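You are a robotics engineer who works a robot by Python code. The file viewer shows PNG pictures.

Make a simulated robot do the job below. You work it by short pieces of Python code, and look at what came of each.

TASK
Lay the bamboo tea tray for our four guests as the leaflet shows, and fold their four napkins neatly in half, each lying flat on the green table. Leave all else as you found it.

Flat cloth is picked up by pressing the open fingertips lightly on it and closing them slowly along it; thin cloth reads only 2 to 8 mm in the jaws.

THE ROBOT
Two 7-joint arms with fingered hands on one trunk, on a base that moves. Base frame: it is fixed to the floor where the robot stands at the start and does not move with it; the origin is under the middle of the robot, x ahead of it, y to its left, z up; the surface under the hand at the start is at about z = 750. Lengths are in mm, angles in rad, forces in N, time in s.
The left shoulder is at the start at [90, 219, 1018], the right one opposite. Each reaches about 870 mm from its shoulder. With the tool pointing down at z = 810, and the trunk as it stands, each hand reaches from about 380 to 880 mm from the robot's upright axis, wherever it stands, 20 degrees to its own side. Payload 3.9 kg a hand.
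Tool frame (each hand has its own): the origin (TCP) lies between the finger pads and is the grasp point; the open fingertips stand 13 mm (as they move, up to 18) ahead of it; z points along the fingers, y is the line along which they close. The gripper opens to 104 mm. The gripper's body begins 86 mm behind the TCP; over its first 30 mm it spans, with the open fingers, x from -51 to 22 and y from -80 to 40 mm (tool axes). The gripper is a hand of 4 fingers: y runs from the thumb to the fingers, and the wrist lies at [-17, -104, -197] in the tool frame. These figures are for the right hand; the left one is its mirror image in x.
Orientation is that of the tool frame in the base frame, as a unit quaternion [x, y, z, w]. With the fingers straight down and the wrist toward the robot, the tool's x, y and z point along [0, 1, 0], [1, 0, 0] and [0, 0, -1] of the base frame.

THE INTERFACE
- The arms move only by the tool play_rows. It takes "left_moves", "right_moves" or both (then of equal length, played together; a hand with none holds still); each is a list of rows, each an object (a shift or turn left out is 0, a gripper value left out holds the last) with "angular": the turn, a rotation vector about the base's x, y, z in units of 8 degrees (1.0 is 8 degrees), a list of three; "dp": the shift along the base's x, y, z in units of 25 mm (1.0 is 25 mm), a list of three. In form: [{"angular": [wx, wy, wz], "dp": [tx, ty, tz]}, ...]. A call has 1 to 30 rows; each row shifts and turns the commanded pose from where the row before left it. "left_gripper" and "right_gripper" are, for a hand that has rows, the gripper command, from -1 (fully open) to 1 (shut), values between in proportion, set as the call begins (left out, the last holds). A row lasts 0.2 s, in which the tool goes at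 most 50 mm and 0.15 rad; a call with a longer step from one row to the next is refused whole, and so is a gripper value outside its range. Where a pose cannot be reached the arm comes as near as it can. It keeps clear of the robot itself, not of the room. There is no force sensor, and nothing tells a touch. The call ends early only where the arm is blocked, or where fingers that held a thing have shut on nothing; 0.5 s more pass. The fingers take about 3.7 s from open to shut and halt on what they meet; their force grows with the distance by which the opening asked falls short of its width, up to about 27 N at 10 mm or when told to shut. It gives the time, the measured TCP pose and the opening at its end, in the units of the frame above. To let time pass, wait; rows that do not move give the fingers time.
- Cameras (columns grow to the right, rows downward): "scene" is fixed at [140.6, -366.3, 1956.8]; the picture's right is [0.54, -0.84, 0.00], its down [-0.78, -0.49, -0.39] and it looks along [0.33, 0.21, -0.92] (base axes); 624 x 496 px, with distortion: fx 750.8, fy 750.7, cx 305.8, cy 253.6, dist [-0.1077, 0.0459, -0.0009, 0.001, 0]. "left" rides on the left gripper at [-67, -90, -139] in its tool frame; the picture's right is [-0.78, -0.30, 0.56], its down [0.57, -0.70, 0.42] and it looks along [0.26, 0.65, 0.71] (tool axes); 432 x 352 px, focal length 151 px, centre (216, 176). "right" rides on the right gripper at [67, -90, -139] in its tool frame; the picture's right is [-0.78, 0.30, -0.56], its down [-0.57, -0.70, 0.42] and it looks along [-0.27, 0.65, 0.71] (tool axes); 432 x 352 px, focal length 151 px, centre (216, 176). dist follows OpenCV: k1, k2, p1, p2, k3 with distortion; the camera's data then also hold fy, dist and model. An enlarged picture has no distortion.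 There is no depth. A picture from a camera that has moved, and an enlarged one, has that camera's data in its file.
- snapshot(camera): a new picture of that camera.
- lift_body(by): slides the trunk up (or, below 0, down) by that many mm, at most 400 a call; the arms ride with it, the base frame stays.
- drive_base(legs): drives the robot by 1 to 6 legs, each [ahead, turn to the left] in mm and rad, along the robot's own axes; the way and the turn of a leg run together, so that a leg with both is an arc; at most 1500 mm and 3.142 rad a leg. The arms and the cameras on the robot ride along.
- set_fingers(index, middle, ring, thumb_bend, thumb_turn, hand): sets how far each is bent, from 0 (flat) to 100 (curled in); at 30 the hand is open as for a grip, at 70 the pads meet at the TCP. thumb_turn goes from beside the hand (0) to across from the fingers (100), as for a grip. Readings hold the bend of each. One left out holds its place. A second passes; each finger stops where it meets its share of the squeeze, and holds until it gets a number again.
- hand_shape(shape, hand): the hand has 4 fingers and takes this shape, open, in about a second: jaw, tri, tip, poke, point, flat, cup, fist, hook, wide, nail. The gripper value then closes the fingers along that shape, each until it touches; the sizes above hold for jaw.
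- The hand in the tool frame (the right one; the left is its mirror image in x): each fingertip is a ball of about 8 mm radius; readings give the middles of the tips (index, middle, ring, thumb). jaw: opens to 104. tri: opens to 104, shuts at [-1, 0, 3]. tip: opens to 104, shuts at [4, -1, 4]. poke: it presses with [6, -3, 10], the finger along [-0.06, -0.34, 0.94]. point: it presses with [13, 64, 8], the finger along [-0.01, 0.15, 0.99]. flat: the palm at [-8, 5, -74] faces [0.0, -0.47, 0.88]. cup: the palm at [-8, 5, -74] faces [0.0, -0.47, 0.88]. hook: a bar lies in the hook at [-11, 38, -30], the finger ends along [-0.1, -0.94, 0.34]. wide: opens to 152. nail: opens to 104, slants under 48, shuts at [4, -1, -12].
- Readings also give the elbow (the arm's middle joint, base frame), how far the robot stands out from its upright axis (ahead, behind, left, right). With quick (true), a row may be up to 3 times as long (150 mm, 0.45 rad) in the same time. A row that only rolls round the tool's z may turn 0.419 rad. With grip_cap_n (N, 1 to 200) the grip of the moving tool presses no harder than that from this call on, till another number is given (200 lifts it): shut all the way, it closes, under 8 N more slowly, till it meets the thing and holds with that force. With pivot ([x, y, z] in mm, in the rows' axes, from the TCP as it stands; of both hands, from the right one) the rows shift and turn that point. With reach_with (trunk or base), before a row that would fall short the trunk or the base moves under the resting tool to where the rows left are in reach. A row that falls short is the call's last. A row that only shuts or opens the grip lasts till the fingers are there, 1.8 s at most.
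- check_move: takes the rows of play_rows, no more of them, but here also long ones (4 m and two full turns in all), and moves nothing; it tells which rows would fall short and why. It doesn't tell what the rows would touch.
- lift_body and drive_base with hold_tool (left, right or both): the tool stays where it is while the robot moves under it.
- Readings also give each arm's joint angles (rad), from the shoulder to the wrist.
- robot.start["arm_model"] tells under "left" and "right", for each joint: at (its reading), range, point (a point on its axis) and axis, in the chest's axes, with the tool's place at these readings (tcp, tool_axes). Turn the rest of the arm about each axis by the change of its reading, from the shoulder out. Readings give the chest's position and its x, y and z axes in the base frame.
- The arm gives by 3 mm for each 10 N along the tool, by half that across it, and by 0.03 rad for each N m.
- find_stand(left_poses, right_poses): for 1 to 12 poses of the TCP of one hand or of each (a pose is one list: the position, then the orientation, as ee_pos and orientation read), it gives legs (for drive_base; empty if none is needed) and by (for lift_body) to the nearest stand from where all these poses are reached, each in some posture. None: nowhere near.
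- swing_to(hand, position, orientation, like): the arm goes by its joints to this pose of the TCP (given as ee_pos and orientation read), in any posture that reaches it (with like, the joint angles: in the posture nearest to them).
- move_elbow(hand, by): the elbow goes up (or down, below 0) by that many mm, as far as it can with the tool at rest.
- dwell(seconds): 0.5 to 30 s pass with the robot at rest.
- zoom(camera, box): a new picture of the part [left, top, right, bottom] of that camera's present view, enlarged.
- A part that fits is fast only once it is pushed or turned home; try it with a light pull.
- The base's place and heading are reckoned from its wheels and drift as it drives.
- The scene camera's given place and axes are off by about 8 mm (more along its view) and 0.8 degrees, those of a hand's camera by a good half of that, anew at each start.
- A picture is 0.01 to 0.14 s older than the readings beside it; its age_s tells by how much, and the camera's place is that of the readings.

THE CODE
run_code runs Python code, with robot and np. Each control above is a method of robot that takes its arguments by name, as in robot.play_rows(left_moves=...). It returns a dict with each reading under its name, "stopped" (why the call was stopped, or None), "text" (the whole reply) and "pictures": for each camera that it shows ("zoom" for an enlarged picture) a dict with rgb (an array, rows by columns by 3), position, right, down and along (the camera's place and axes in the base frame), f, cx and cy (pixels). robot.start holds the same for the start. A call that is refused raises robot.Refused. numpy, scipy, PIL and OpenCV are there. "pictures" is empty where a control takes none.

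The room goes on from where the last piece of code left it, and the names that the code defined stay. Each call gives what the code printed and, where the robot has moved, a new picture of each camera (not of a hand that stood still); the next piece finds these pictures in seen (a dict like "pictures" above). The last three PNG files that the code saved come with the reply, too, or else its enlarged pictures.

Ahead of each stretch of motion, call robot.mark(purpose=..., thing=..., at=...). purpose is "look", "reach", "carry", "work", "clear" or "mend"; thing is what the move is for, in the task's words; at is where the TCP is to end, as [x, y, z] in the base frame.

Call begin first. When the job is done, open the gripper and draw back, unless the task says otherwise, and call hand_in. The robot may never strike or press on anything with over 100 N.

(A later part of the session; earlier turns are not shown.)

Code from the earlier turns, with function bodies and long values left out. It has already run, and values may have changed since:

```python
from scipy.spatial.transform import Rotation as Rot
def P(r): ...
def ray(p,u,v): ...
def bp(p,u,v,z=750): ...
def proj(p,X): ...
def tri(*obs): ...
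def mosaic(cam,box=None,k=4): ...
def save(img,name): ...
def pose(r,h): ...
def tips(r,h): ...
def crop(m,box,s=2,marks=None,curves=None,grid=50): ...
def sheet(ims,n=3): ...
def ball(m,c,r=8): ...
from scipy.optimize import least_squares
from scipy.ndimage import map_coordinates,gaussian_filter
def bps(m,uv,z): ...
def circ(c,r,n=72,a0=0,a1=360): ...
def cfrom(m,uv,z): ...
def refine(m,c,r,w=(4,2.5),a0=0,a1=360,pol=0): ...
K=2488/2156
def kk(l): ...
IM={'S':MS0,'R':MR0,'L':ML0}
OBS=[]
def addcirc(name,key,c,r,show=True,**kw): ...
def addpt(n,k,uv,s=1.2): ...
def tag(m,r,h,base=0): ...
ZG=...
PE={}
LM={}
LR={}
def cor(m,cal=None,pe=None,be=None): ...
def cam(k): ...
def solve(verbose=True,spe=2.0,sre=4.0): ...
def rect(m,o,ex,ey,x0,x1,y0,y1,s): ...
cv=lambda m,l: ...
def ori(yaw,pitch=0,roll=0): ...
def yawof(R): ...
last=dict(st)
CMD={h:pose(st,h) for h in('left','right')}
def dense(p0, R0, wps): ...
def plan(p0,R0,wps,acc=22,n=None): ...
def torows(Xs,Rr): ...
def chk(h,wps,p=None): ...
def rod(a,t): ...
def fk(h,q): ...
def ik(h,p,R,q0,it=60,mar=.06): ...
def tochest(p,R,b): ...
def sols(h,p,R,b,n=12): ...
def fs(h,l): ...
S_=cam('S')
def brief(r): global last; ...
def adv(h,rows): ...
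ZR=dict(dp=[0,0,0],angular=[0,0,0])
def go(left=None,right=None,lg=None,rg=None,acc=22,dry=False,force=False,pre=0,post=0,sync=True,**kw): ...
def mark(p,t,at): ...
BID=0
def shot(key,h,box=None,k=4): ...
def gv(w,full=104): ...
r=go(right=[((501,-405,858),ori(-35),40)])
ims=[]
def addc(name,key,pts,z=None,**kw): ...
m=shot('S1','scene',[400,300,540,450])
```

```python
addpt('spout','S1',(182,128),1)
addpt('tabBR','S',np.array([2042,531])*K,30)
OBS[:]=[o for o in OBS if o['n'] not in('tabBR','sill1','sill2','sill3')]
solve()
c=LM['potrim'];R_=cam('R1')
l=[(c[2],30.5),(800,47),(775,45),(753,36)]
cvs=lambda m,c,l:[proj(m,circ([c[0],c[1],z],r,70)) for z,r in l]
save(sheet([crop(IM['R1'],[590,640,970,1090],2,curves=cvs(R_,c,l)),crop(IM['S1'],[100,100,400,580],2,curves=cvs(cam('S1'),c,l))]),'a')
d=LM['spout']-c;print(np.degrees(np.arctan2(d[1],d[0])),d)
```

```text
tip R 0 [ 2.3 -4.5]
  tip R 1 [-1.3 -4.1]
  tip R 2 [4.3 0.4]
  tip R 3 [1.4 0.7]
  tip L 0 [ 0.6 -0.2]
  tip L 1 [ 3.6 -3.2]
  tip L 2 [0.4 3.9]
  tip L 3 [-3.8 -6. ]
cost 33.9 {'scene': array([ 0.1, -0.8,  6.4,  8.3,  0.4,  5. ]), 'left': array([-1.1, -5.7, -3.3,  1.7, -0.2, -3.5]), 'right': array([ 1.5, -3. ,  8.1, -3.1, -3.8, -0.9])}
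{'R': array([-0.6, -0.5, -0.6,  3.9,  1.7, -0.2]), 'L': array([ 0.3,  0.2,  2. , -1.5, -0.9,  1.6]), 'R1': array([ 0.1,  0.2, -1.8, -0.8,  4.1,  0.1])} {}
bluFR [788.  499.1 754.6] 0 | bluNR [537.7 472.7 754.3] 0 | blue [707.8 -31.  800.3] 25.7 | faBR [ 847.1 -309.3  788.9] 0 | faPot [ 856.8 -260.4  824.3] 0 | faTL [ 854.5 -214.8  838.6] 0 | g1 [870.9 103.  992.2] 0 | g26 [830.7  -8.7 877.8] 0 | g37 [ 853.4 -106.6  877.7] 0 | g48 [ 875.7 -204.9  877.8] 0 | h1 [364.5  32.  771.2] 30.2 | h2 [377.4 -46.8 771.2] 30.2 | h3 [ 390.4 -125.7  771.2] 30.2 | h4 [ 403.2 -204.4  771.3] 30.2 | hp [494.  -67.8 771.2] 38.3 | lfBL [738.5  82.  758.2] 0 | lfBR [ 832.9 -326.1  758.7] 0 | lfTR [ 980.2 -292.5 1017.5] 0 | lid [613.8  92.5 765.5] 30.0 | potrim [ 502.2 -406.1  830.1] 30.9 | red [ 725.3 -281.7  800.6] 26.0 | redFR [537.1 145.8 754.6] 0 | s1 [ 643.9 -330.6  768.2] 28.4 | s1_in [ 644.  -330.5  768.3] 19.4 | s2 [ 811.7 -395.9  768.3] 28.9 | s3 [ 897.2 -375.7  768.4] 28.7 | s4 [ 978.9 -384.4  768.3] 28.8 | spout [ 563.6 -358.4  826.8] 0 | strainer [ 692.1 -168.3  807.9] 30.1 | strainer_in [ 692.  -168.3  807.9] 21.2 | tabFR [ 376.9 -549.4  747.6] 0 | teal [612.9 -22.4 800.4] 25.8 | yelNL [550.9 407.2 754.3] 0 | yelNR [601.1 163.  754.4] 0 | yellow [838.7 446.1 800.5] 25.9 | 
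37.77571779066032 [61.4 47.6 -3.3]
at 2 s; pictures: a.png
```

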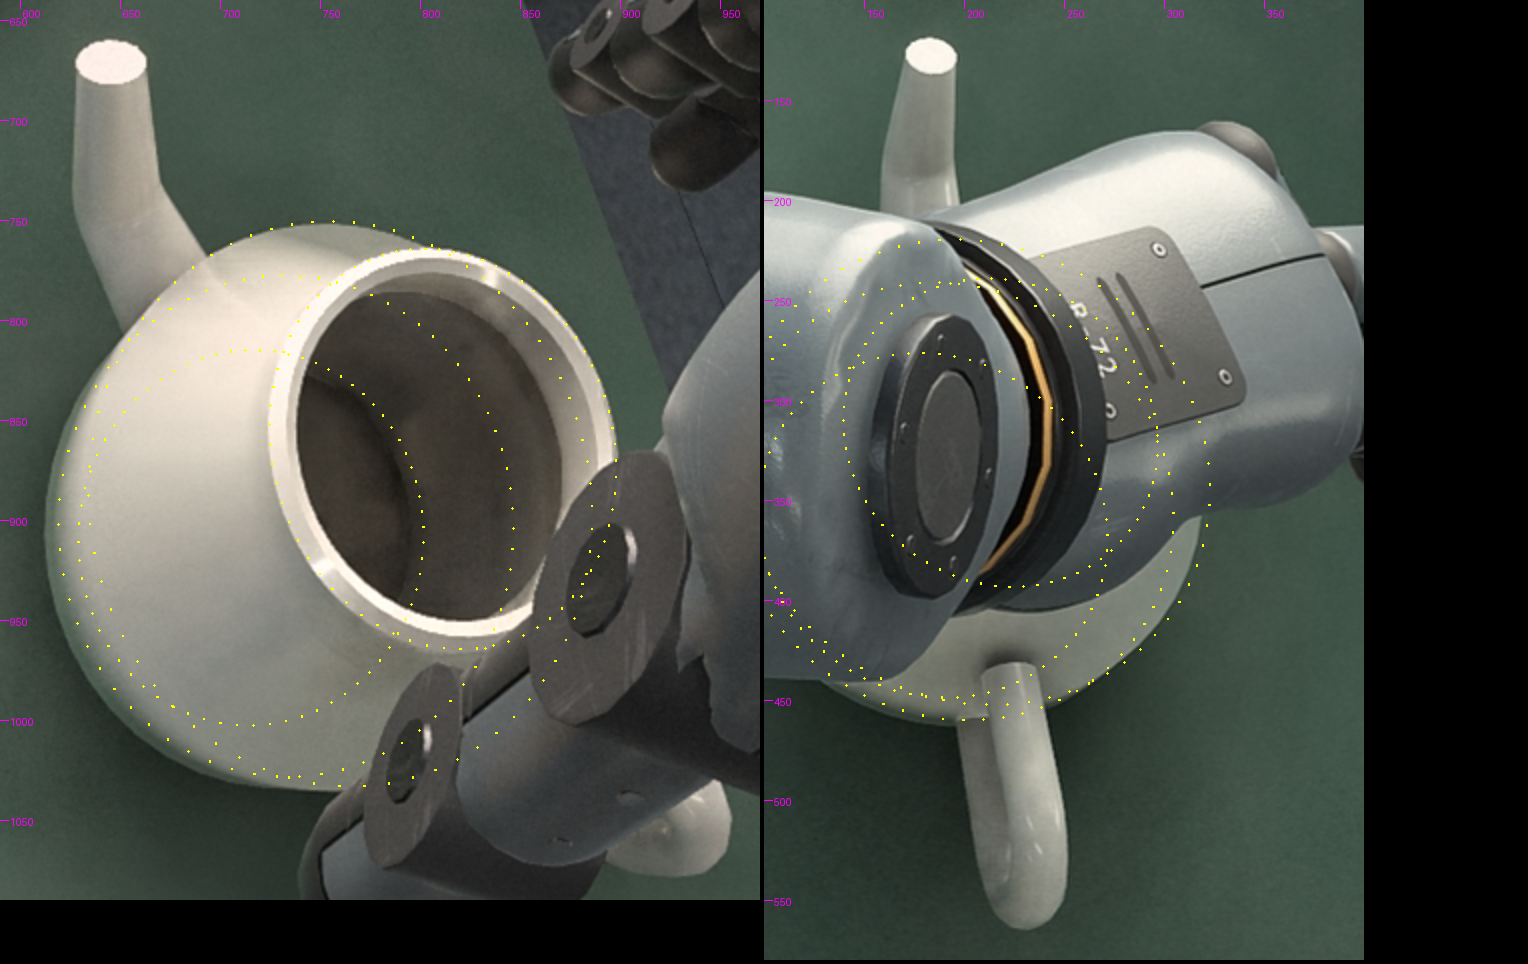

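```python
ims=[]
OBS[:]=[o for o in OBS if o['n']!='potrim']
addc('potin','R1',[(738,850),(755,797),(800,775),(860,799),(888,860),(765,923),(820,950)],z=830,pol=1)
addc('potin','R',[(790,888),(803,848),(835,829),(875,844),(894,870),(803,938),(828,962)],z=830,pol=1)
solve(False);print(LM['potin'],LR['potin'],LM['spout'])
c=LM['potin'];l=[(c[2],LR['potin']),(800,47),(775,45),(753,36)]
ims+=[crop(IM['R1'],[590,640,970,1090],1.5,curves=cvs(cam('R1'),c,l)),crop(IM['S1'],[100,100,400,580],1.5,curves=cvs(cam('S1'),c,l))]
save(sheet(ims,4),'a')
```

```text
potin R1 [ 498.2 -404.9  830. ] 27.66 0.08
potin R [ 498.6 -407.1  830. ] 27.27 0.09
[ 502.  -405.9  830.3] 26.592937731347465 [ 563.6 -358.4  826.8]
at 2 s; pictures: none, as the robot has not moved
```

```python
go(right=[((501.6,-405.6,830),ori(-35),20),((501.6,-405.6,790),ori(-35),12)])
def grip(h,g,n=1,**kw):
    r=robot.play_rows(**{h+'_moves':[ZR]*n,h+'_gripper':float(g)},**kw);brief(r);print(h,'tips',r[h+'_fingertips']);return r
r=grip('right',gv(70),grip_cap_n=22)
m=shot('R2','right',[110,110,330,300]);save(m,'a')
```

```text
6 rows
t=3.4 stopped=None
 left [551.5  86.6 981. ] yaw -0.4 err [ 0.  -0.1  0. ] rot [0. 0. 0.] gap 103.7 bend [30. 30. 30. 30. 98.] elbow [ 317.  399. 1035.] q [1.32, 1.03, -0.81, 2.13, 1.15, -1.71, 1.25]
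 right [ 501.7 -405.   789.7] yaw -35.0 err [ 0.1  0.6 -0.3] rot [2. 1. 0.] gap 104.0 bend [30. 30. 30. 30. 98.] elbow [ 107. -456.  833.] q [0.03, 0.93, 0.02, 2.23, 0.48, -1.67, 1.02] 
 base [-0.6, 0.0, 0.001] chest [-0.2, -0.0, 1003.5]
t=4.7 stopped=None
 left [551.7  87.  980.8] yaw -0.4 err [ 0.2  0.3 -0.2] rot [0. 0. 0.] gap 103.7 bend [30. 30. 30. 30. 98.] elbow [ 317.  399. 1035.] q [1.32, 1.03, -0.81, 2.13, 1.15, -1.71, 1.25]
 right [ 501.9 -405.3  789.9] yaw -35.0 err [ 0.3  0.3 -0.1] rot [4. 2. 0.] gap 86.2 bend [38. 39. 43. 36. 99.] elbow [ 107. -456.  833.] q [0.03, 0.94, 0.02, 2.23, 0.48, -1.67, 1.02] 
 base [-0.6, 0.0, 0.001] chest [-0.0, 0.1, 1003.5]
right tips [[11.1, 48.8, 3.7], [-11.0, 48.9, 3.9], [-33.8, 43.5, -0.1], [-1.4, -54.1, 2.6]]
at 5 s; pictures: scene, right, a.png
```

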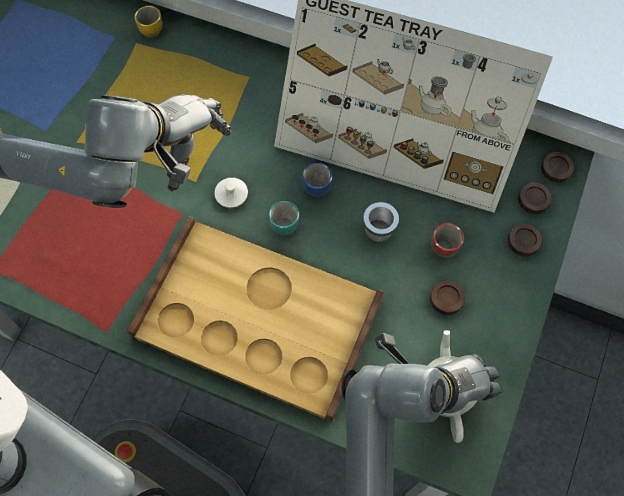

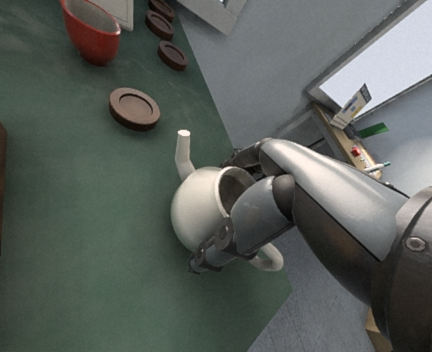

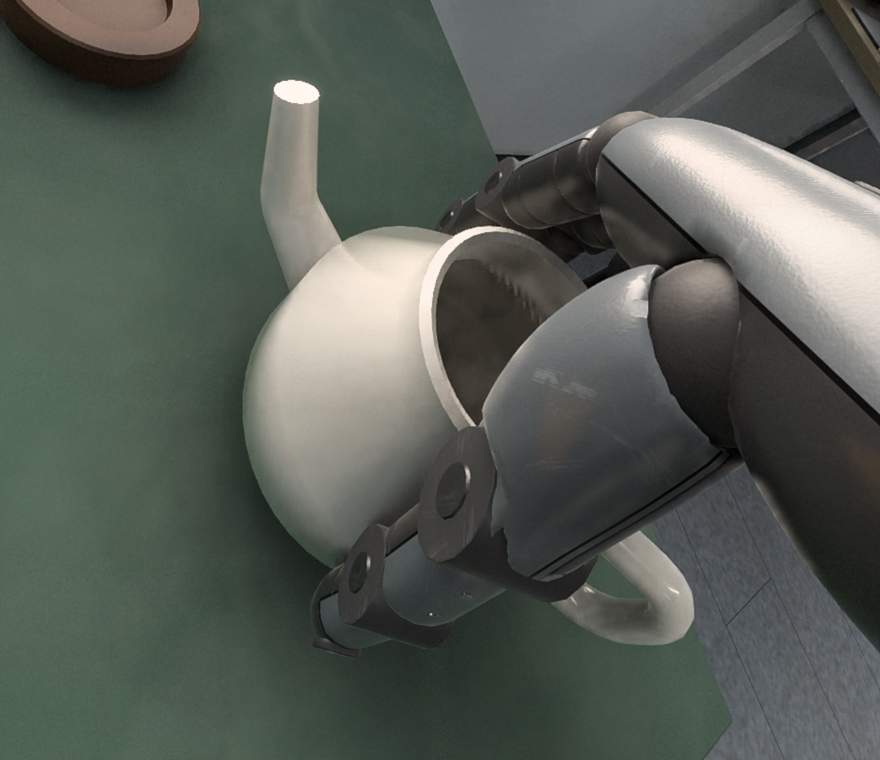

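```python
r=robot.check_move(right_moves=[ZR])
mark('carry','teapot',(494,-68,804))
go(right=[((501.6,-405.6,856),ori(-35),20,30),((495,-68,856),ori(27),40,30),((495,-67,820),ori(27),14)],acc=16)
print(last['right_fingertips'])
m=shot('R3','right');save(m,'a')
m=shot('S3','scene',[200,220,350,350]);save(m,'b')
```

```text
17 rows
t=8.6 stopped=None
 left [552.   86.7 980.6] yaw -0.4 err [ 0.5  0.  -0.4] rot [0. 0. 0.] gap 103.7 bend [30. 30. 30. 30. 98.] elbow [ 317.  399. 1035.] q [1.32, 1.03, -0.81, 2.13, 1.15, -1.71, 1.25]
 right [495.2 -67.1 819.2] yaw 27.0 err [ 0.2 -0.1 -0.8] rot [ 2.  3. -0.] gap 86.0 bend [38. 38. 43. 36. 98.] elbow [ 252. -390.  842.] q [0.6, 0.75, -0.6, 2.34, 0.71, -1.59, 0.71] 
 base [-0.6, 0.0, 0.001] chest [0.3, -0.0, 1003.4]
[[11.1, 48.8, 3.7], [-11.0, 48.9, 3.9], [-33.8, 43.5, -0.1], [-0.4, -54.3, 3.2]]
at 9 s; pictures: scene, right, a.png, b.png
```

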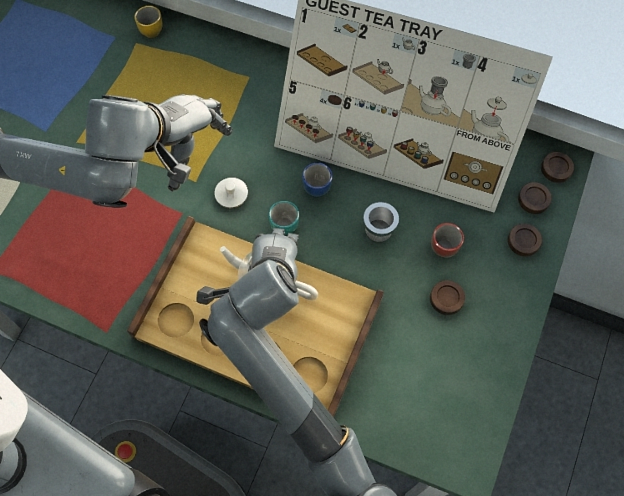

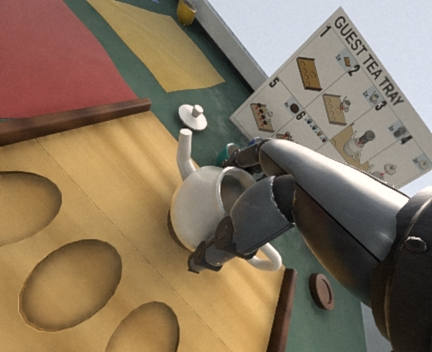

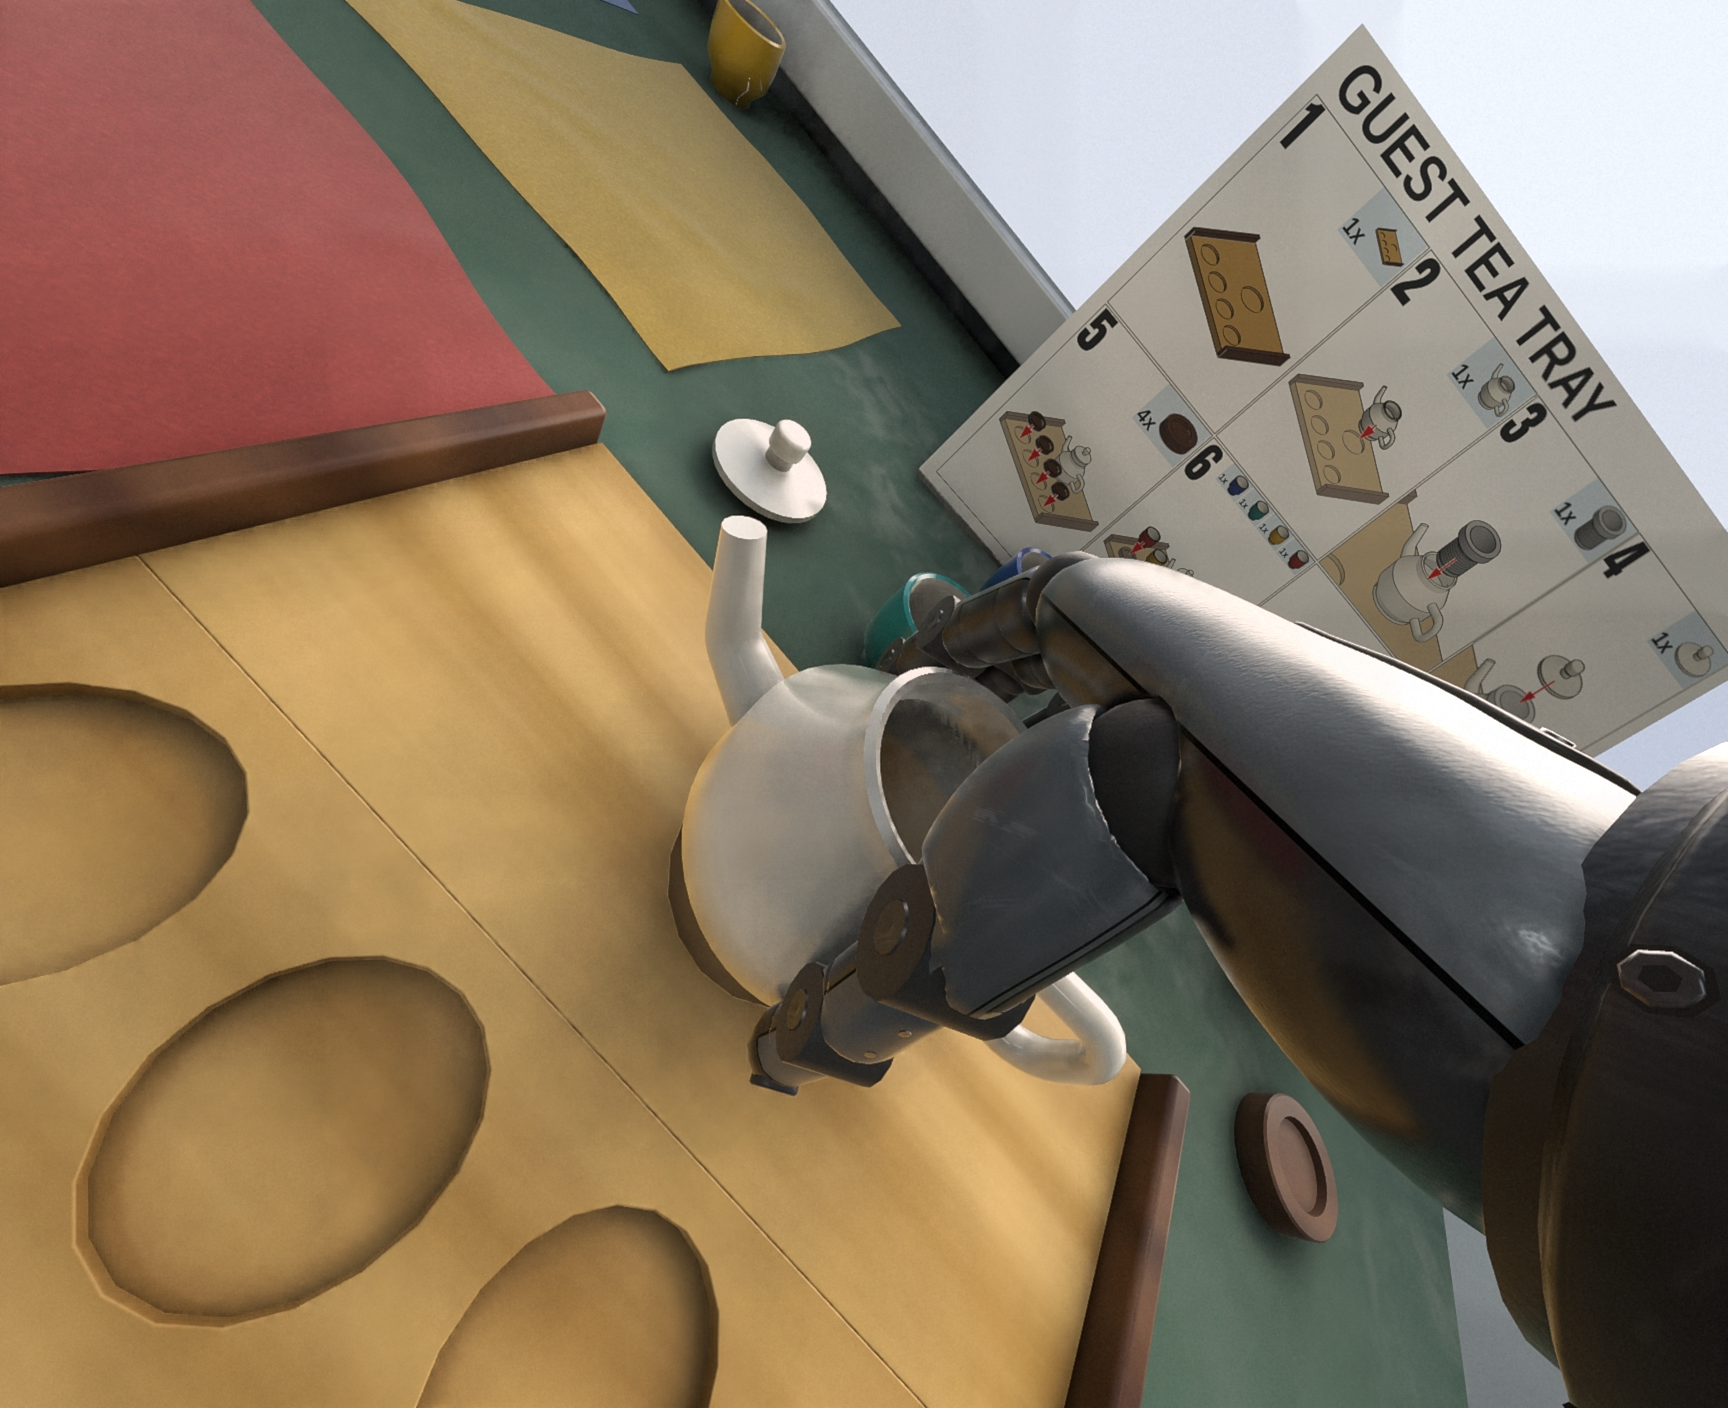

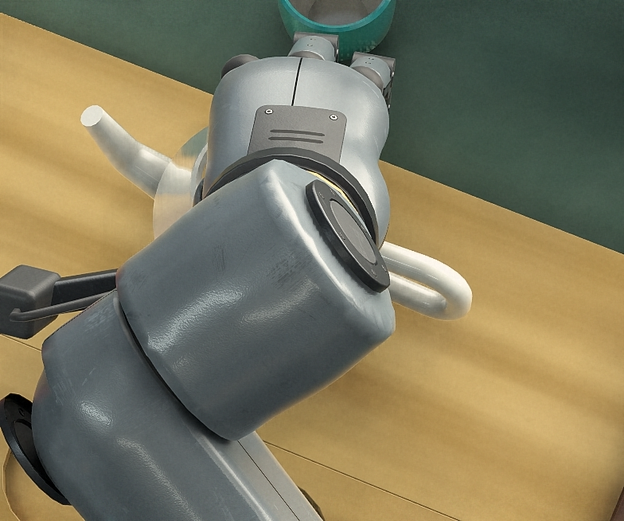

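```python
ims=[]
addc('h2','R3',[(73,1210),(105,1110),(210,1005),(350,956),(455,990),(491,1070),(440,1200),(300,1308),(170,1326)])
addc('h1','R3',[(5,684),(150,692),(232,745),(248,810),(205,893),(70,970),(5,984)])
addc('h3','R3',[(420,1400),(470,1310),(550,1228),(620,1205),(690,1240),(718,1320),(712,1400)])
addc('hp','R3',[(682,830),(668,890),(677,935),(704,974),(740,999)],a0=125,a1=215,w=(2,)) if 0 else None
addc('s1_in','R3',[(1274,1128),(1290,1117),(1318,1160),(1322,1205),(1308,1216),(1282,1175)])
addc('lid','R3',[(713,450),(740,419),(815,462),(827,495),(797,518),(740,497)])
for n,uv in dict(lfBL=(921,468),g1=(1316,94),g26=(1216,435),yelNR=(668,371)).items(): addpt(n,'R3',uv,1.2)
addpt('yelFR','R3',(901,325));addpt('yelFR','S',np.array([868,280])*K);ZG['nap']+=['yelFR','yelFL']
addpt('yelFL','R3',(682,63));addpt('yelFL','S',np.array([478,159])*K)
addpt('seamL','R3',(137,557));addpt('seamL','S',np.array([569,991])*K);addpt('seamL','L',(1291,1333))
addpt('seamR','R',(350,828));addpt('seamR','S',np.array([1193,1243])*K);ZG['tray']+=['seamL','seamR']
solve()
m=shot('L3','left',[250,110,432,300]);save(m,'b')
save(sheet(ims,6),'a')
```

```text
h2 R3 [370.4 -48.5 771.3] 30.81 0.1
h1 R3 [357.4  31.6 771.3] 30.8 0.1
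h3 R3 [ 383.4 -128.5  771.3] 30.77 0.11
s1_in R3 [ 642.5 -339.7  768.4] 19.81 0.11
lid R3 [612.   93.3 765.5] 30.74 0.1
  tip R 0 [ 2.1 -4.4]
  tip R 1 [-1.5 -4. ]
  tip R 2 [4.1 0.5]
  tip R 3 [0.9 0.6]
  tip L 0 [ 0.5 -0.3]
  tip L 1 [ 3.5 -3.3]
  tip L 2 [0.3 3.8]
  tip L 3 [-3.7 -5.7]
cost 38.8 {'scene': array([-1. , -0.8,  6.3,  8.3,  1.3,  5. ]), 'left': array([-1.1, -5.7, -3.1,  1.9,  0. , -3.7]), 'right': array([ 1.7, -2.9,  8.1, -2.8, -4.4, -1. ])}
{'R': array([-0.6, -0.5, -0.8,  3.7,  1.4, -0.6]), 'L': array([ 0.3,  0.2,  1.9, -1.7, -0.9,  1.6]), 'R1': array([ 0.1,  0.1, -2. , -1.1,  3.9, -0.4]), 'R3': array([0.1, 0. , 0.4, 0.2, 0.8, 1.2])} {}
bluFR [788.2 499.1 754.2] 0 | bluNR [537.9 472.7 753.9] 0 | blue [707.8 -31.  800.3] 25.7 | faBR [ 847.2 -309.4  788.9] 0 | faPot [ 856.9 -260.5  824.3] 0 | faTL [ 854.6 -214.8  838.5] 0 | g1 [871.7 103.5 991.2] 0 | g26 [830.5  -8.8 878.1] 0 | g37 [ 853.4 -106.6  877.7] 0 | g48 [ 875.8 -204.9  877.8] 0 | h1 [364.4  32.  771.1] 30.3 | h2 [377.4 -46.8 771.2] 30.3 | h3 [ 390.4 -125.6  771.1] 30.3 | h4 [ 403.3 -204.4  771.2] 30.2 | hp [494.  -67.7 771.1] 38.3 | lfBL [738.3  81.6 758.6] 0 | lfBR [ 833.  -326.2  758.6] 0 | lfTR [ 980.3 -292.5 1017.5] 0 | lid [614.1  92.7 764.7] 30.0 | potin [ 502.  -405.9  830.5] 26.6 | red [ 725.4 -281.8  800.6] 26.0 | redFR [537.2 145.7 754.3] 0 | s1 [ 643.9 -330.6  768.2] 28.4 | s1_in [ 643.9 -330.6  768.4] 19.4 | s2 [ 811.8 -396.   768.3] 28.9 | s3 [ 897.3 -375.8  768.4] 28.7 | s4 [ 979.1 -384.6  768.3] 28.8 | seamL [397.4  87.3 771.1] 0 | seamR [ 452.4 -244.4  771.1] 0 | spout [ 563.5 -358.5  827. ] 0 | strainer [ 692.2 -168.3  807.8] 30.1 | strainer_in [ 692.1 -168.3  807.9] 21.2 | tabFR [ 377.  -549.4  747.6] 0 | teal [612.9 -22.5 800.4] 25.8 | yelFL [797.7 455.1 754.4] 0 | yelFR [847.9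 211.1 754. ] 0 | yelNL [551.1 407.2 753.9] 0 | yelNR [601.2 162.9 754.1] 0 | yellow [838.7 445.8 800.4] 25.8 |
at 9 s; pictures: b.png, a.png
```

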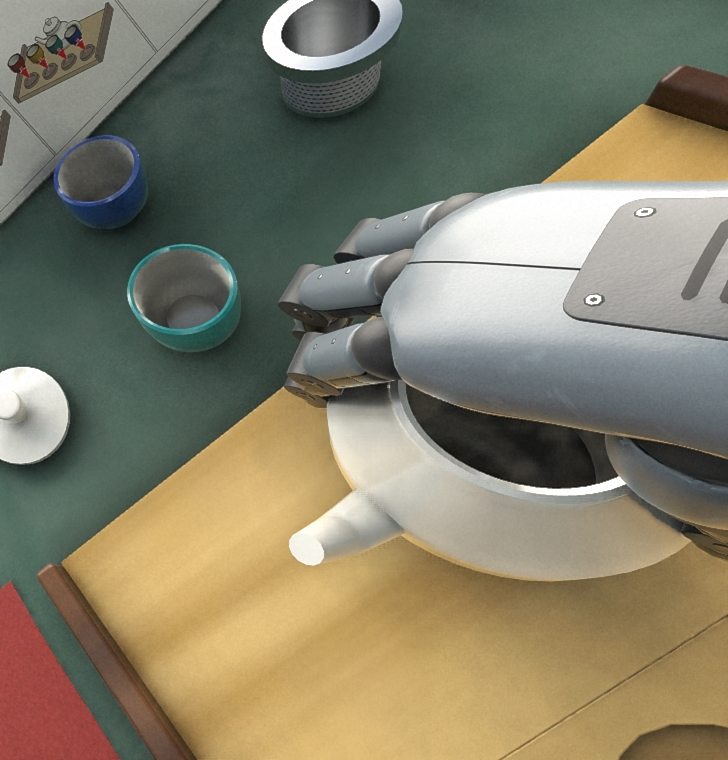

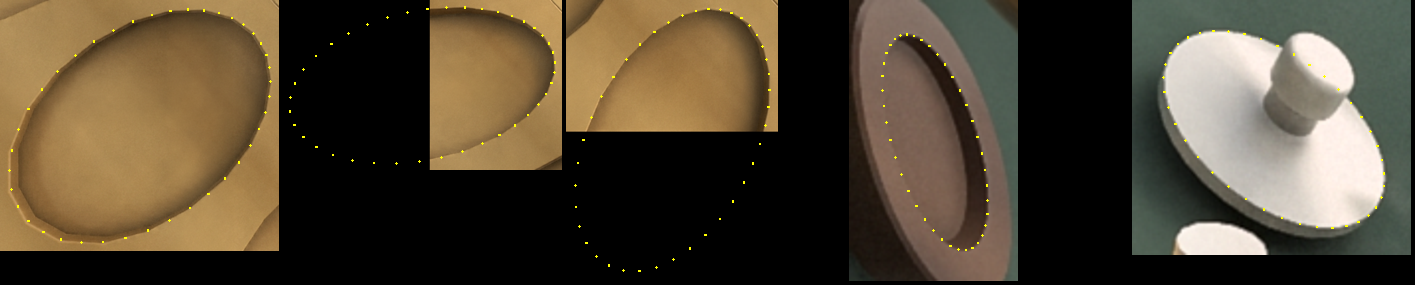

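```python
PE['L3']=PE['L']
R_,L_,S_=cam('R3'),cam('L3'),cam('S3')
sp,e=tri((R_,743,527),(S_,92,116),(L_,306,548));print(sp,e)
for z in (858,860,862):
    for m,pts in((R_,[(915,862),(890,820),(878,760),(887,705),(915,678),(960,678),(1000,702)]),(L_,[(406,392),(425,430),(480,467),(550,487),(600,484),(620,476)])):
        c,r=cfrom(m,pts,z);print(z,c,round(r,1),end=' ; ')
    print()
c=np.array([493.5,-67.5,860])
l=[(860,26.6),(860,30),(830,46.5),(805,45),(783,36)]
ims=[crop(IM['R3'],[640,490,1140,1100],1.6,curves=cvs(R_,c,l)+[proj(R_,circ(LM['hp'],38.3))]),crop(IM['L3'],[270,330,728,620],2,curves=cvs(L_,c,l))]
save(sheet(ims),'a')
```

```text
[484.5   9.2 859.5] [0.2, 0.3, 0.1]
858 [502.9 -68.9 858. ] 29.2 ; 858 [496.8 -71.7 858. ] 28.2 ; 
860 [500.6 -68.4 860. ] 28.6 ; 860 [496.6 -71.1 860. ] 28.0 ; 
862 [498.4 -68.  862. ] 28.0 ; 862 [496.3 -70.4 862. ] 27.7 ;
at 9 s; pictures: a.png
```

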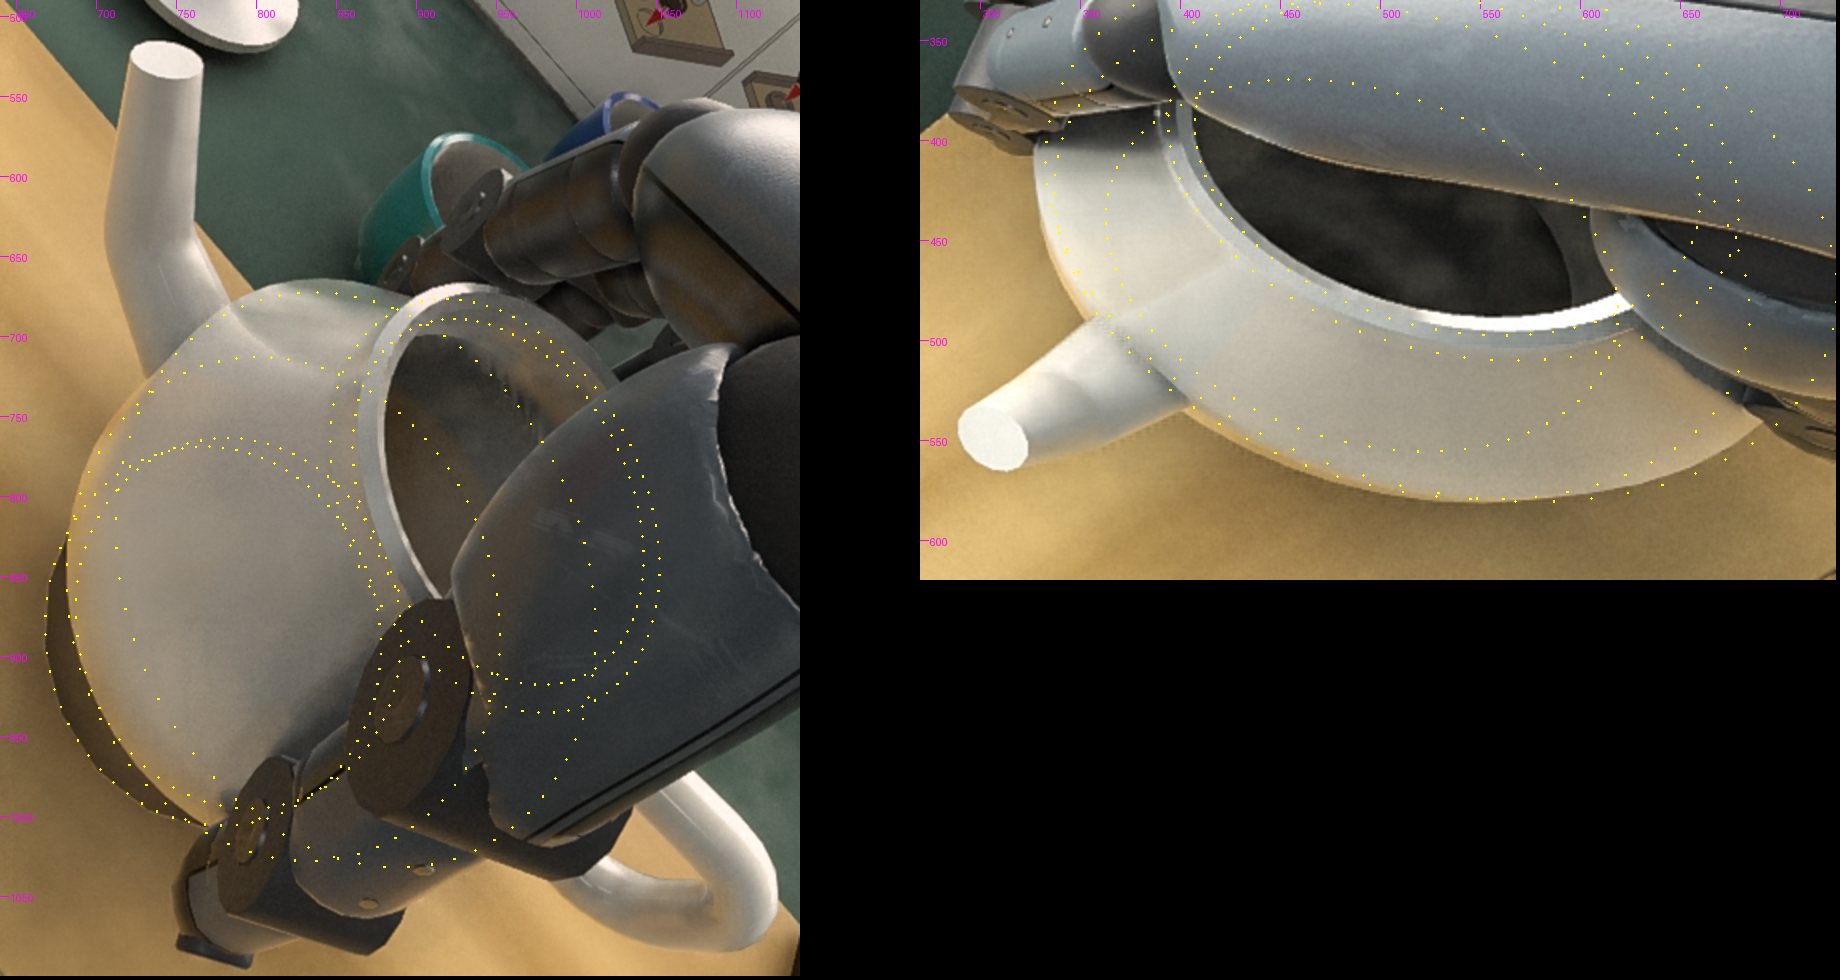

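```python
def snap(m,pts,w=4,step=8):
    """densify polyline by spline and snap to strongest edge"""
    from scipy.interpolate import splprep,splev
    m=P(m)
    if 'sm' not in m: m['sm']=gaussian_filter(m['rgb'].astype(np.float32),(1,1,0))
    pts=np.array(pts,float);tck,u=splprep(pts.T,s=0,k=min(2,len(pts)-1));n=max(3,int(np.linalg.norm(np.diff(pts,axis=0),axis=1).sum()/step))
    t=np.linspace(0,1,n);uv=np.array(splev(t,tck)).T;tg=np.array(splev(t,tck,der=1)).T;nn=np.stack([tg[:,1],-tg[:,0]],1);nn/=np.linalg.norm(nn,axis=1)[:,None]
    s=np.arange(-w-.5,w+.51,.25);p=uv[:,None]+nn[:,None]*s[None,:,None]
    val=np.stack([map_coordinates(m['sm'][...,k],[p[...,1],p[...,0]],order=1,mode='nearest') for k in range(3)],-1)
    g=np.linalg.norm(val[:,4:]-val[:,:-4],axis=-1);k=g.argmax(1);ok=(k>0)&(k<g.shape[1]-1)
    return (uv+nn*s[2:-2][k][:,None])[ok]
def rays(m,uv):
    uv=np.atleast_2d(uv);d=np.outer((uv[:,0]-m['cx'])/m['f'],m['right'])+np.outer((uv[:,1]-m['cy'])/m['f'],m['down'])+m['along'];return d/np.linalg.norm(d,axis=1)[:,None]
def silres(m,uv,c,Rm,zs,rs):
    o=(m['position']-c)@Rm;d=rays(m,uv)@Rm;z=np.linspace(zs[0],zs[-1],120) if len(zs)>1 else np.array(zs,float);r=np.interp(z,zs,rs)
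    X=o+d[:,None]*((z[None]-o[2])/d[:,2:3])[...,None]
    return (np.linalg.norm(X[...,:2],axis=-1)-r).min(1)
SU={'R1':[[(780,756),(745,752),(700,763)],[(645,818),(620,865),(613,910),(630,965),(670,1012),(715,1032),(750,1035)]],
'R':[[(820,810),(800,805)],[(755,815),(715,850),(692,890),(686,930),(700,975),(730,1008),(765,1027)]],
'S1':[[(318,365),(308,400),(280,432),(248,451)],[(190,462),(160,457),(135,445)]],
'S':[[(1882,1465),(1897,1495),(1903,1535),(1895,1575),(1875,1605),(1852,1625)]]}
SH={'R3':[[(885,671),(850,664),(810,669),(790,678)],[(725,733),(695,778),(682,840),(693,900),(725,960),(760,997)]],
'L3':[[(328,410),(335,450),(353,485)],[(410,537),(470,567),(540,580),(610,574),(685,543)]],
'S3':[[(153,205),(154,220),(157,233)]]}
RH={'R3':[[(913,860),(890,820),(878,760),(887,705)]],'L3':[[(406,392),(425,430),(480,467),(550,487),(600,484),(620,476)]]}
E=lambda D,w=4:{k:np.vstack([snap(IM[k],p,w) for p in l]) for k,l in D.items()}
eu,eh,er=E(SU),E(SH),E(RH,3)
c0=LM['potin'].copy();cu={k:cam(k) for k in list(eu)+list(eh)}
sp0=LM['spout']-c0;spn=tri((R_,743,527),(S_,92,116),(L_,306,548))[0]
def f(x):
    zs=[-78,x[0],x[1],-6];rs=[x[4],x[2],x[3],30];cc=c0+[x[5],x[6],0];r=[]
    for k,e in eu.items(): r+=list(silres(cu[k],e,cc,np.eye(3),zs,rs)/.3)
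    c=x[7:10];Rm=(Rot.from_rotvec([x[10],x[11],0])*Rot.from_euler('z',x[12])).as_matrix()
    for k,e in eh.items(): r+=list(silres(cu[k],e,c,Rm,zs,rs)/.3)
    for k,e in er.items(): r+=list(silres(cu[k],e,c,Rm,[0],[LR['potin']])/.3)
    r+=list((c+Rm@(LM['spout']-cc)-spn)/.15)+[x[5]/.1,x[6]/.1,(x[4]-36)/2,(x[0]+56)/3,(x[1]+31)/3]
    return np.array(r)
o=least_squares(f,[-56,-31,45,47,36,0,0,496,-68,862,0,0,1.07],loss='soft_l1');x=o.x
print(x[:10],np.degrees(x[10:]),np.abs(o.fun).mean())
Rm=(Rot.from_rotvec([x[10],x[11],0])).as_matrix();foot=x[7:10]+Rm@[0,0,-78];print('foot',foot,'recess',LM['hp'])
POT=x.copy()
```

```text
[-57.4 -31.2  45.8  46.9  36.1  -0.1   0.8 495.6 -68.  862.9] [ 2.   1.2 61.1] 0.7012303732621923
foot [494.  -65.3 784.9] recess [494.  -67.7 771.1]
at 9 s; pictures: none, as the robot has not moved
```

```python
RU={'R1':[[(860,799),(800,775),(755,797),(738,850),(765,923),(820,950),(850,941)]],'R':[[(890,865),(875,844),(835,829),(803,848),(790,888),(803,938),(828,962)]]}
eru=E(RU,3)
def f(x,det=False):
    zs=[-78,x[0],x[1],-6];rs=[x[4],x[2],x[3],30];cc=c0+[x[5],x[6],x[13]];r={}
    for k,e in eu.items(): r['u'+k]=silres(cu[k],e,cc,np.eye(3),zs,rs)/.4
    for k,e in eru.items(): r['ur'+k]=silres(cu[k],e,cc,np.eye(3),[0],[x[14]])/.4
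    c=x[7:10];Rm=(Rot.from_rotvec([x[10],x[11],0])*Rot.from_euler('z',x[12])).as_matrix()
    for k,e in eh.items(): r['h'+k]=silres(cu[k],e,c,Rm,zs,rs)/.4
    for k,e in er.items(): r['hr'+k]=silres(cu[k],e,c,Rm,[0],[x[14]])/.4
    r['sp']=(c+Rm@(LM['spout']-cc)-spn)/.2;r['pr']=np.array([(x[4]-36)/2,(x[0]+56)/3,(x[1]+31)/3])
    if det: print({k:(round(v.mean()*.4,2),round(v.std()*.4,2)) for k,v in r.items()},r['sp']*.2)
    return np.concatenate(list(r.values()))
o=least_squares(f,[-56,-31,45,47,36,0,0,496,-68,862,0,0,1.07,0,26.6],loss='soft_l1',f_scale=2);x=o.x;f(x,True)
print(x[:10],np.degrees(x[10:13]),x[13:])
Rm=(Rot.from_rotvec([x[10],x[11],0])).as_matrix();Hp=c0[2]+x[13]-752.5;foot=x[7:10]+Rm@[0,0,-Hp];print('H',Hp,'foot',foot,'recess',LM['hp'])
POT=x.copy()
# recess depth from the wall seen in R3
c,r=cfrom(R_,[(88,1205),(96,1150),(113,1268),(165,1312),(230,1317)],LM['h2'][2]-4);print(c,r)
for dz in(3,4,5,6): print(dz,silres(R_,np.array([(88,1205),(96,1150),(113,1268),(165,1312)]),LM['h2']-[0,0,dz],np.eye(3),[0],[30.3]))
```

```text
{'uR1': (np.float64(-0.07), np.float64(0.35)), 'uR': (np.float64(-0.13), np.float64(0.57)), 'uS1': (np.float64(0.09), np.float64(0.21)), 'uS': (np.float64(-0.03), np.float64(0.12)), 'urR1': (np.float64(0.06), np.float64(0.12)), 'urR': (np.float64(-0.05), np.float64(0.25)), 'hR3': (np.float64(-0.1), np.float64(0.17)), 'hL3': (np.float64(0.13), np.float64(0.11)), 'hS3': (np.float64(-0.3), np.float64(0.06)), 'hrR3': (np.float64(-0.05), np.float64(0.35)), 'hrL3': (np.float64(0.01), np.float64(0.14)), 'sp': (np.float64(0.55), np.float64(0.9)), 'pr': (np.float64(-0.12), np.float64(0.11))} [ 0.  -0.1  0.9]
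[-58.  -31.7  45.8  46.9  36.   -0.4   1.  495.4 -67.6 863.1] [ 1.6  0.8 61.1] [ 1.4 26.2]
H 79.38654956254925 foot [494.3 -65.4 783.7] recess [494.  -67.7 771.1]
[380.4 -46.7 767.2] 32.62599224972185
3 [-0.7 -0.4 -1.2 -0.4]
4 [-0.4 -0.1 -1.  -0.1]
5 [-0.2  0.1 -0.8  0.1]
6 [ 0.   0.3 -0.5  0.4]
at 9 s; pictures: none, as the robot has not moved
```

```python
def aim(h,pt,tgt,rv=(0,0,0)):
    """command pose that brings held point pt (world, now) to tgt, with turn rv (deg)"""
    dR=Rot.from_rotvec(np.radians(rv));p,R=CMD[h];return np.array(tgt)+dR.apply(p-np.array(pt)),dR*R
p1,R1=aim('right',(494.3,-65.5,783.7),(494,-67.7,776),(-1.3,-.8,.5));p2=p1+[0,0,-11.5];print(p1,p2)
go(right=[(p1,R1,5,2),(p2,R1,4)])
print(last['right_fingertips'])
for k,h,b in(('R4','right',[110,110,330,300]),('L4','left',[250,110,432,300]),('S4','scene',[200,220,350,350])): shot(k,h,b)
PE['L4']=PE['L'];PE['R4']=PE['R3']
def potpred(keys,c,rv=(0,0,0)):
    Rm=Rot.from_rotvec(np.radians(rv));out=[]
    for k in keys:
        m=cam(k);cv=[proj(m,c+Rm.apply(circ([0,0,z],r,60))) for z,r in[(0,26.2),(-31.7,46.9),(-58,45.8)]]
        out.append(crop(m,[0,0,m['rgb'].shape[1],m['rgb'].shape[0]],1,curves=cv,grid=100))
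    return sheet(out)
save(potpred(['R4','L4','S4'],np.array([494,-67.7,766+79.4])),'a')
```

```text
[494.2 -68.4 812.3] [494.2 -68.4 800.8]
5 rows
t=10.1 stopped=None
 left [551.6  86.7 980.9] yaw -0.4 err [ 0.1  0.  -0.1] rot [0. 0. 0.] gap 103.7 bend [30. 30. 30. 30. 98.] elbow [ 317.  399. 1035.] q [1.32, 1.03, -0.81, 2.13, 1.15, -1.71, 1.25]
 right [494.5 -68.3 801.1] yaw 27.5 err [0.3 0.1 0.3] rot [-1.  5. -0.] gap 85.5 bend [38. 39. 43. 36. 99.] elbow [ 245. -393.  838.] q [0.57, 0.76, -0.65, 2.34, 0.65, -1.56, 0.7] 
 base [-0.6, 0.0, 0.001] chest [-0.1, -0.0, 1003.4]
[[11.1, 48.8, 3.7], [-11.0, 48.9, 3.9], [-33.8, 43.5, -0.1], [-1.4, -54.5, 3.4]]
at 10 s; pictures: scene, right
```

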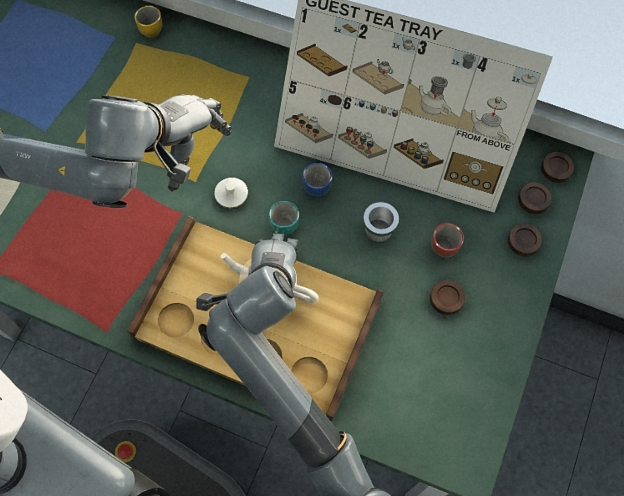

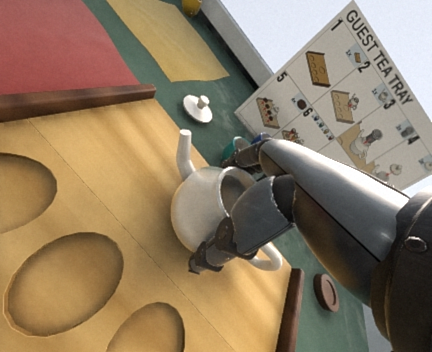

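View /workdir/runs/start0/a.png

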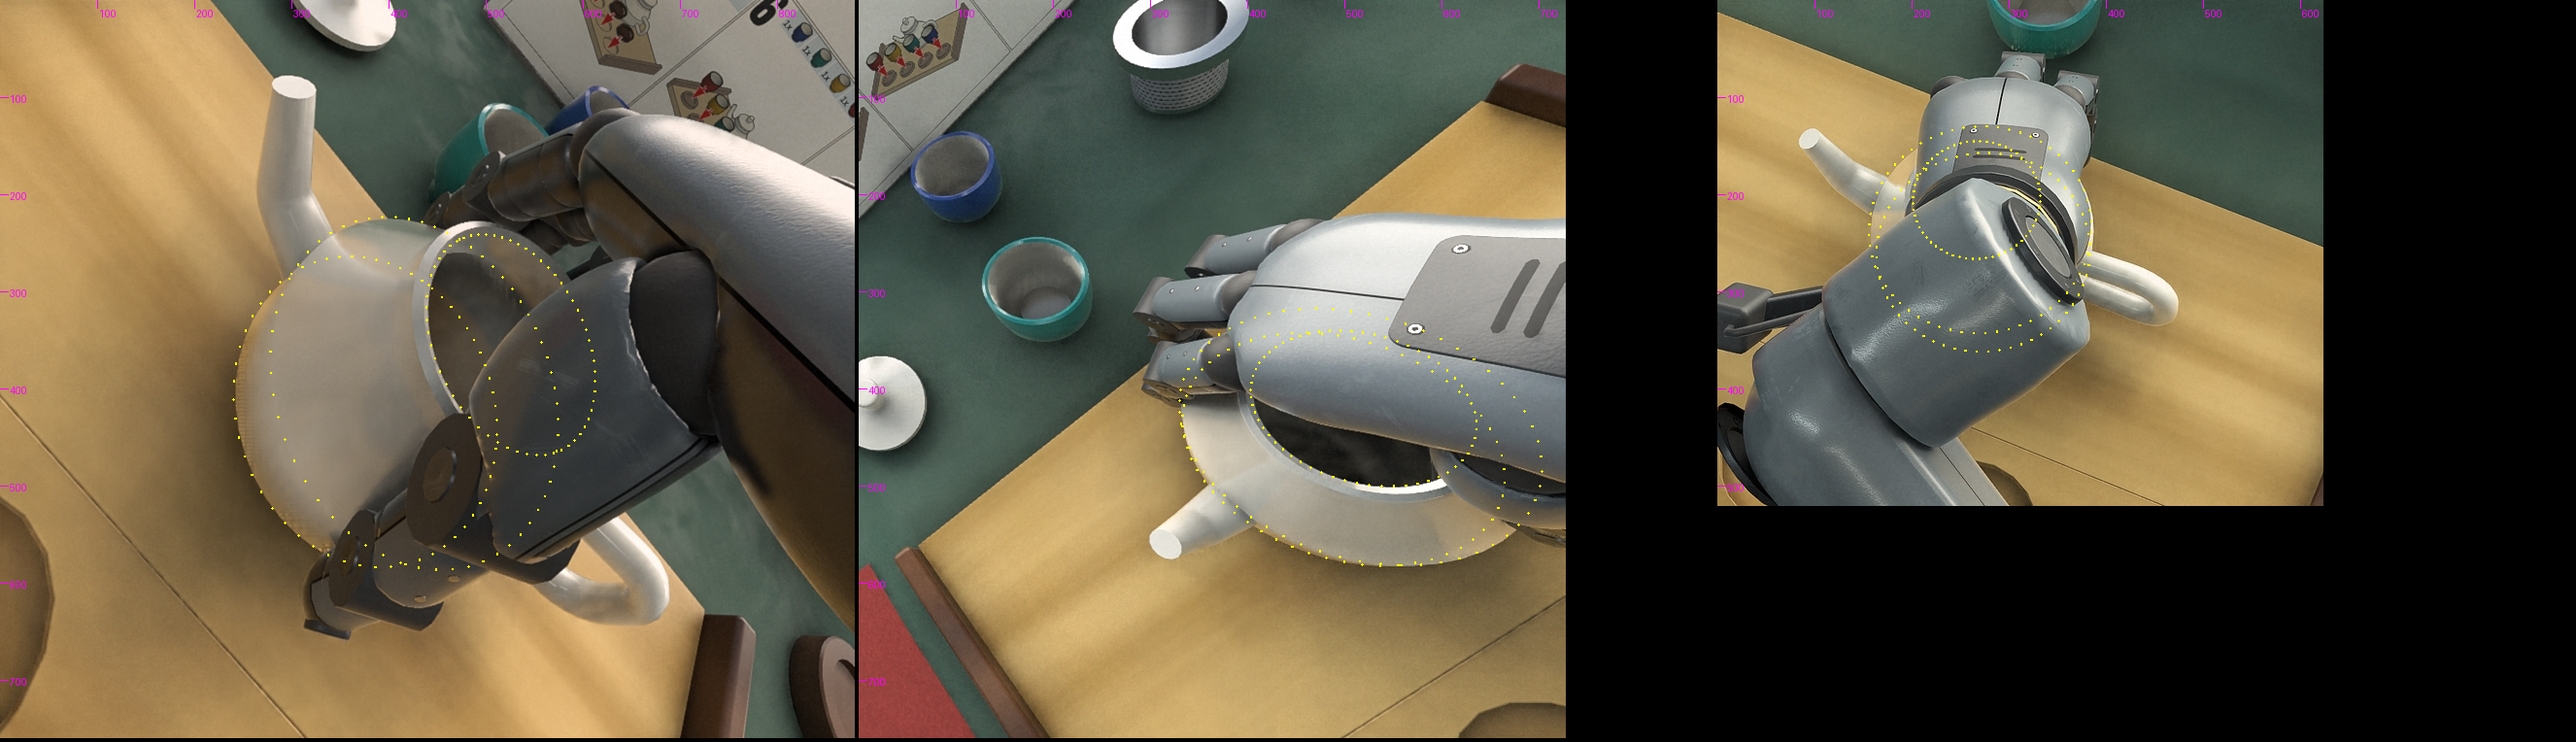

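```python
mark('clear','teapot',(494,-68,880))
r=robot.hand_shape(shape='tri',hand='right');brief(r);print(r['right_fingertips'])
mark('reach','strainer',(692,-168,805))
c=LM['strainer']
go(right=[((494.2,-68.4,885),ori(27),30,25),((c[0],c[1],880),ori(20),45,35),((c[0],c[1],836),ori(20),25)])
print(last['right_fingertips'])
m=shot('R5','right');save(m,'a')
m=shot('S5','scene',[200,220,350,350]);save(m,'b')
m=shot('L5','left',[250,80,432,300]);save(m,'c');PE['L5']=PE['L']
```

```text
t=11.0 stopped=None
 left [551.   85.3 980.9] yaw -0.5 err [-0.5 -1.4 -0.1] rot [ 1. -1. -1.] gap 103.7 bend [30. 30. 30. 30. 98.] elbow [ 318.  399. 1035.] q [1.32, 1.03, -0.81, 2.13, 1.15, -1.71, 1.25]
 right [494.9 -70.7 802.9] yaw 27.4 err [ 0.7 -2.3  2.1] rot [-2.  4. -1.] gap 101.1 bend [32. 30. 93. 28. 98.] elbow [ 245. -394.  839.] q [0.57, 0.77, -0.64, 2.34, 0.65, -1.56, 0.69] 
 base [-0.6, 0.0, -0.001] chest [-0.6, -0.8, 1003.5]
[[12.3, 58.6, 2.5], [-11.4, 58.9, 3.4], [-29.7, -5.5, -51.2], [-0.9, -62.4, -0.6]]
11 rows
t=13.9 stopped=None
 left [551.4  86.9 980.6] yaw -0.4 err [-0.1  0.2 -0.4] rot [0. 0. 0.] gap 103.7 bend [30. 30. 30. 30. 98.] elbow [ 317.  399. 1035.] q [1.32, 1.03, -0.81, 2.13, 1.15, -1.71, 1.25]
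 right [ 692.3 -168.5  836. ] yaw 20.0 err [ 0.1 -0.2  0. ] rot [ 0. -0. -1.] gap 97.2 bend [30. 30. 95. 35. 98.] elbow [ 310. -363.  893.] q [0.87, 0.7, -0.5, 1.61, 0.85, -1.39, 0.35] 
 base [-0.6, 0.0, 0.001] chest [0.1, 0.1, 1003.4]
[[12.5, 59.6, 3.4], [-10.7, 59.7, 4.5], [-30.5, -7.3, -54.2], [-0.1, -59.7, 1.2]]
at 19 s; pictures: scene, right, a.png, b.png, c.png
```

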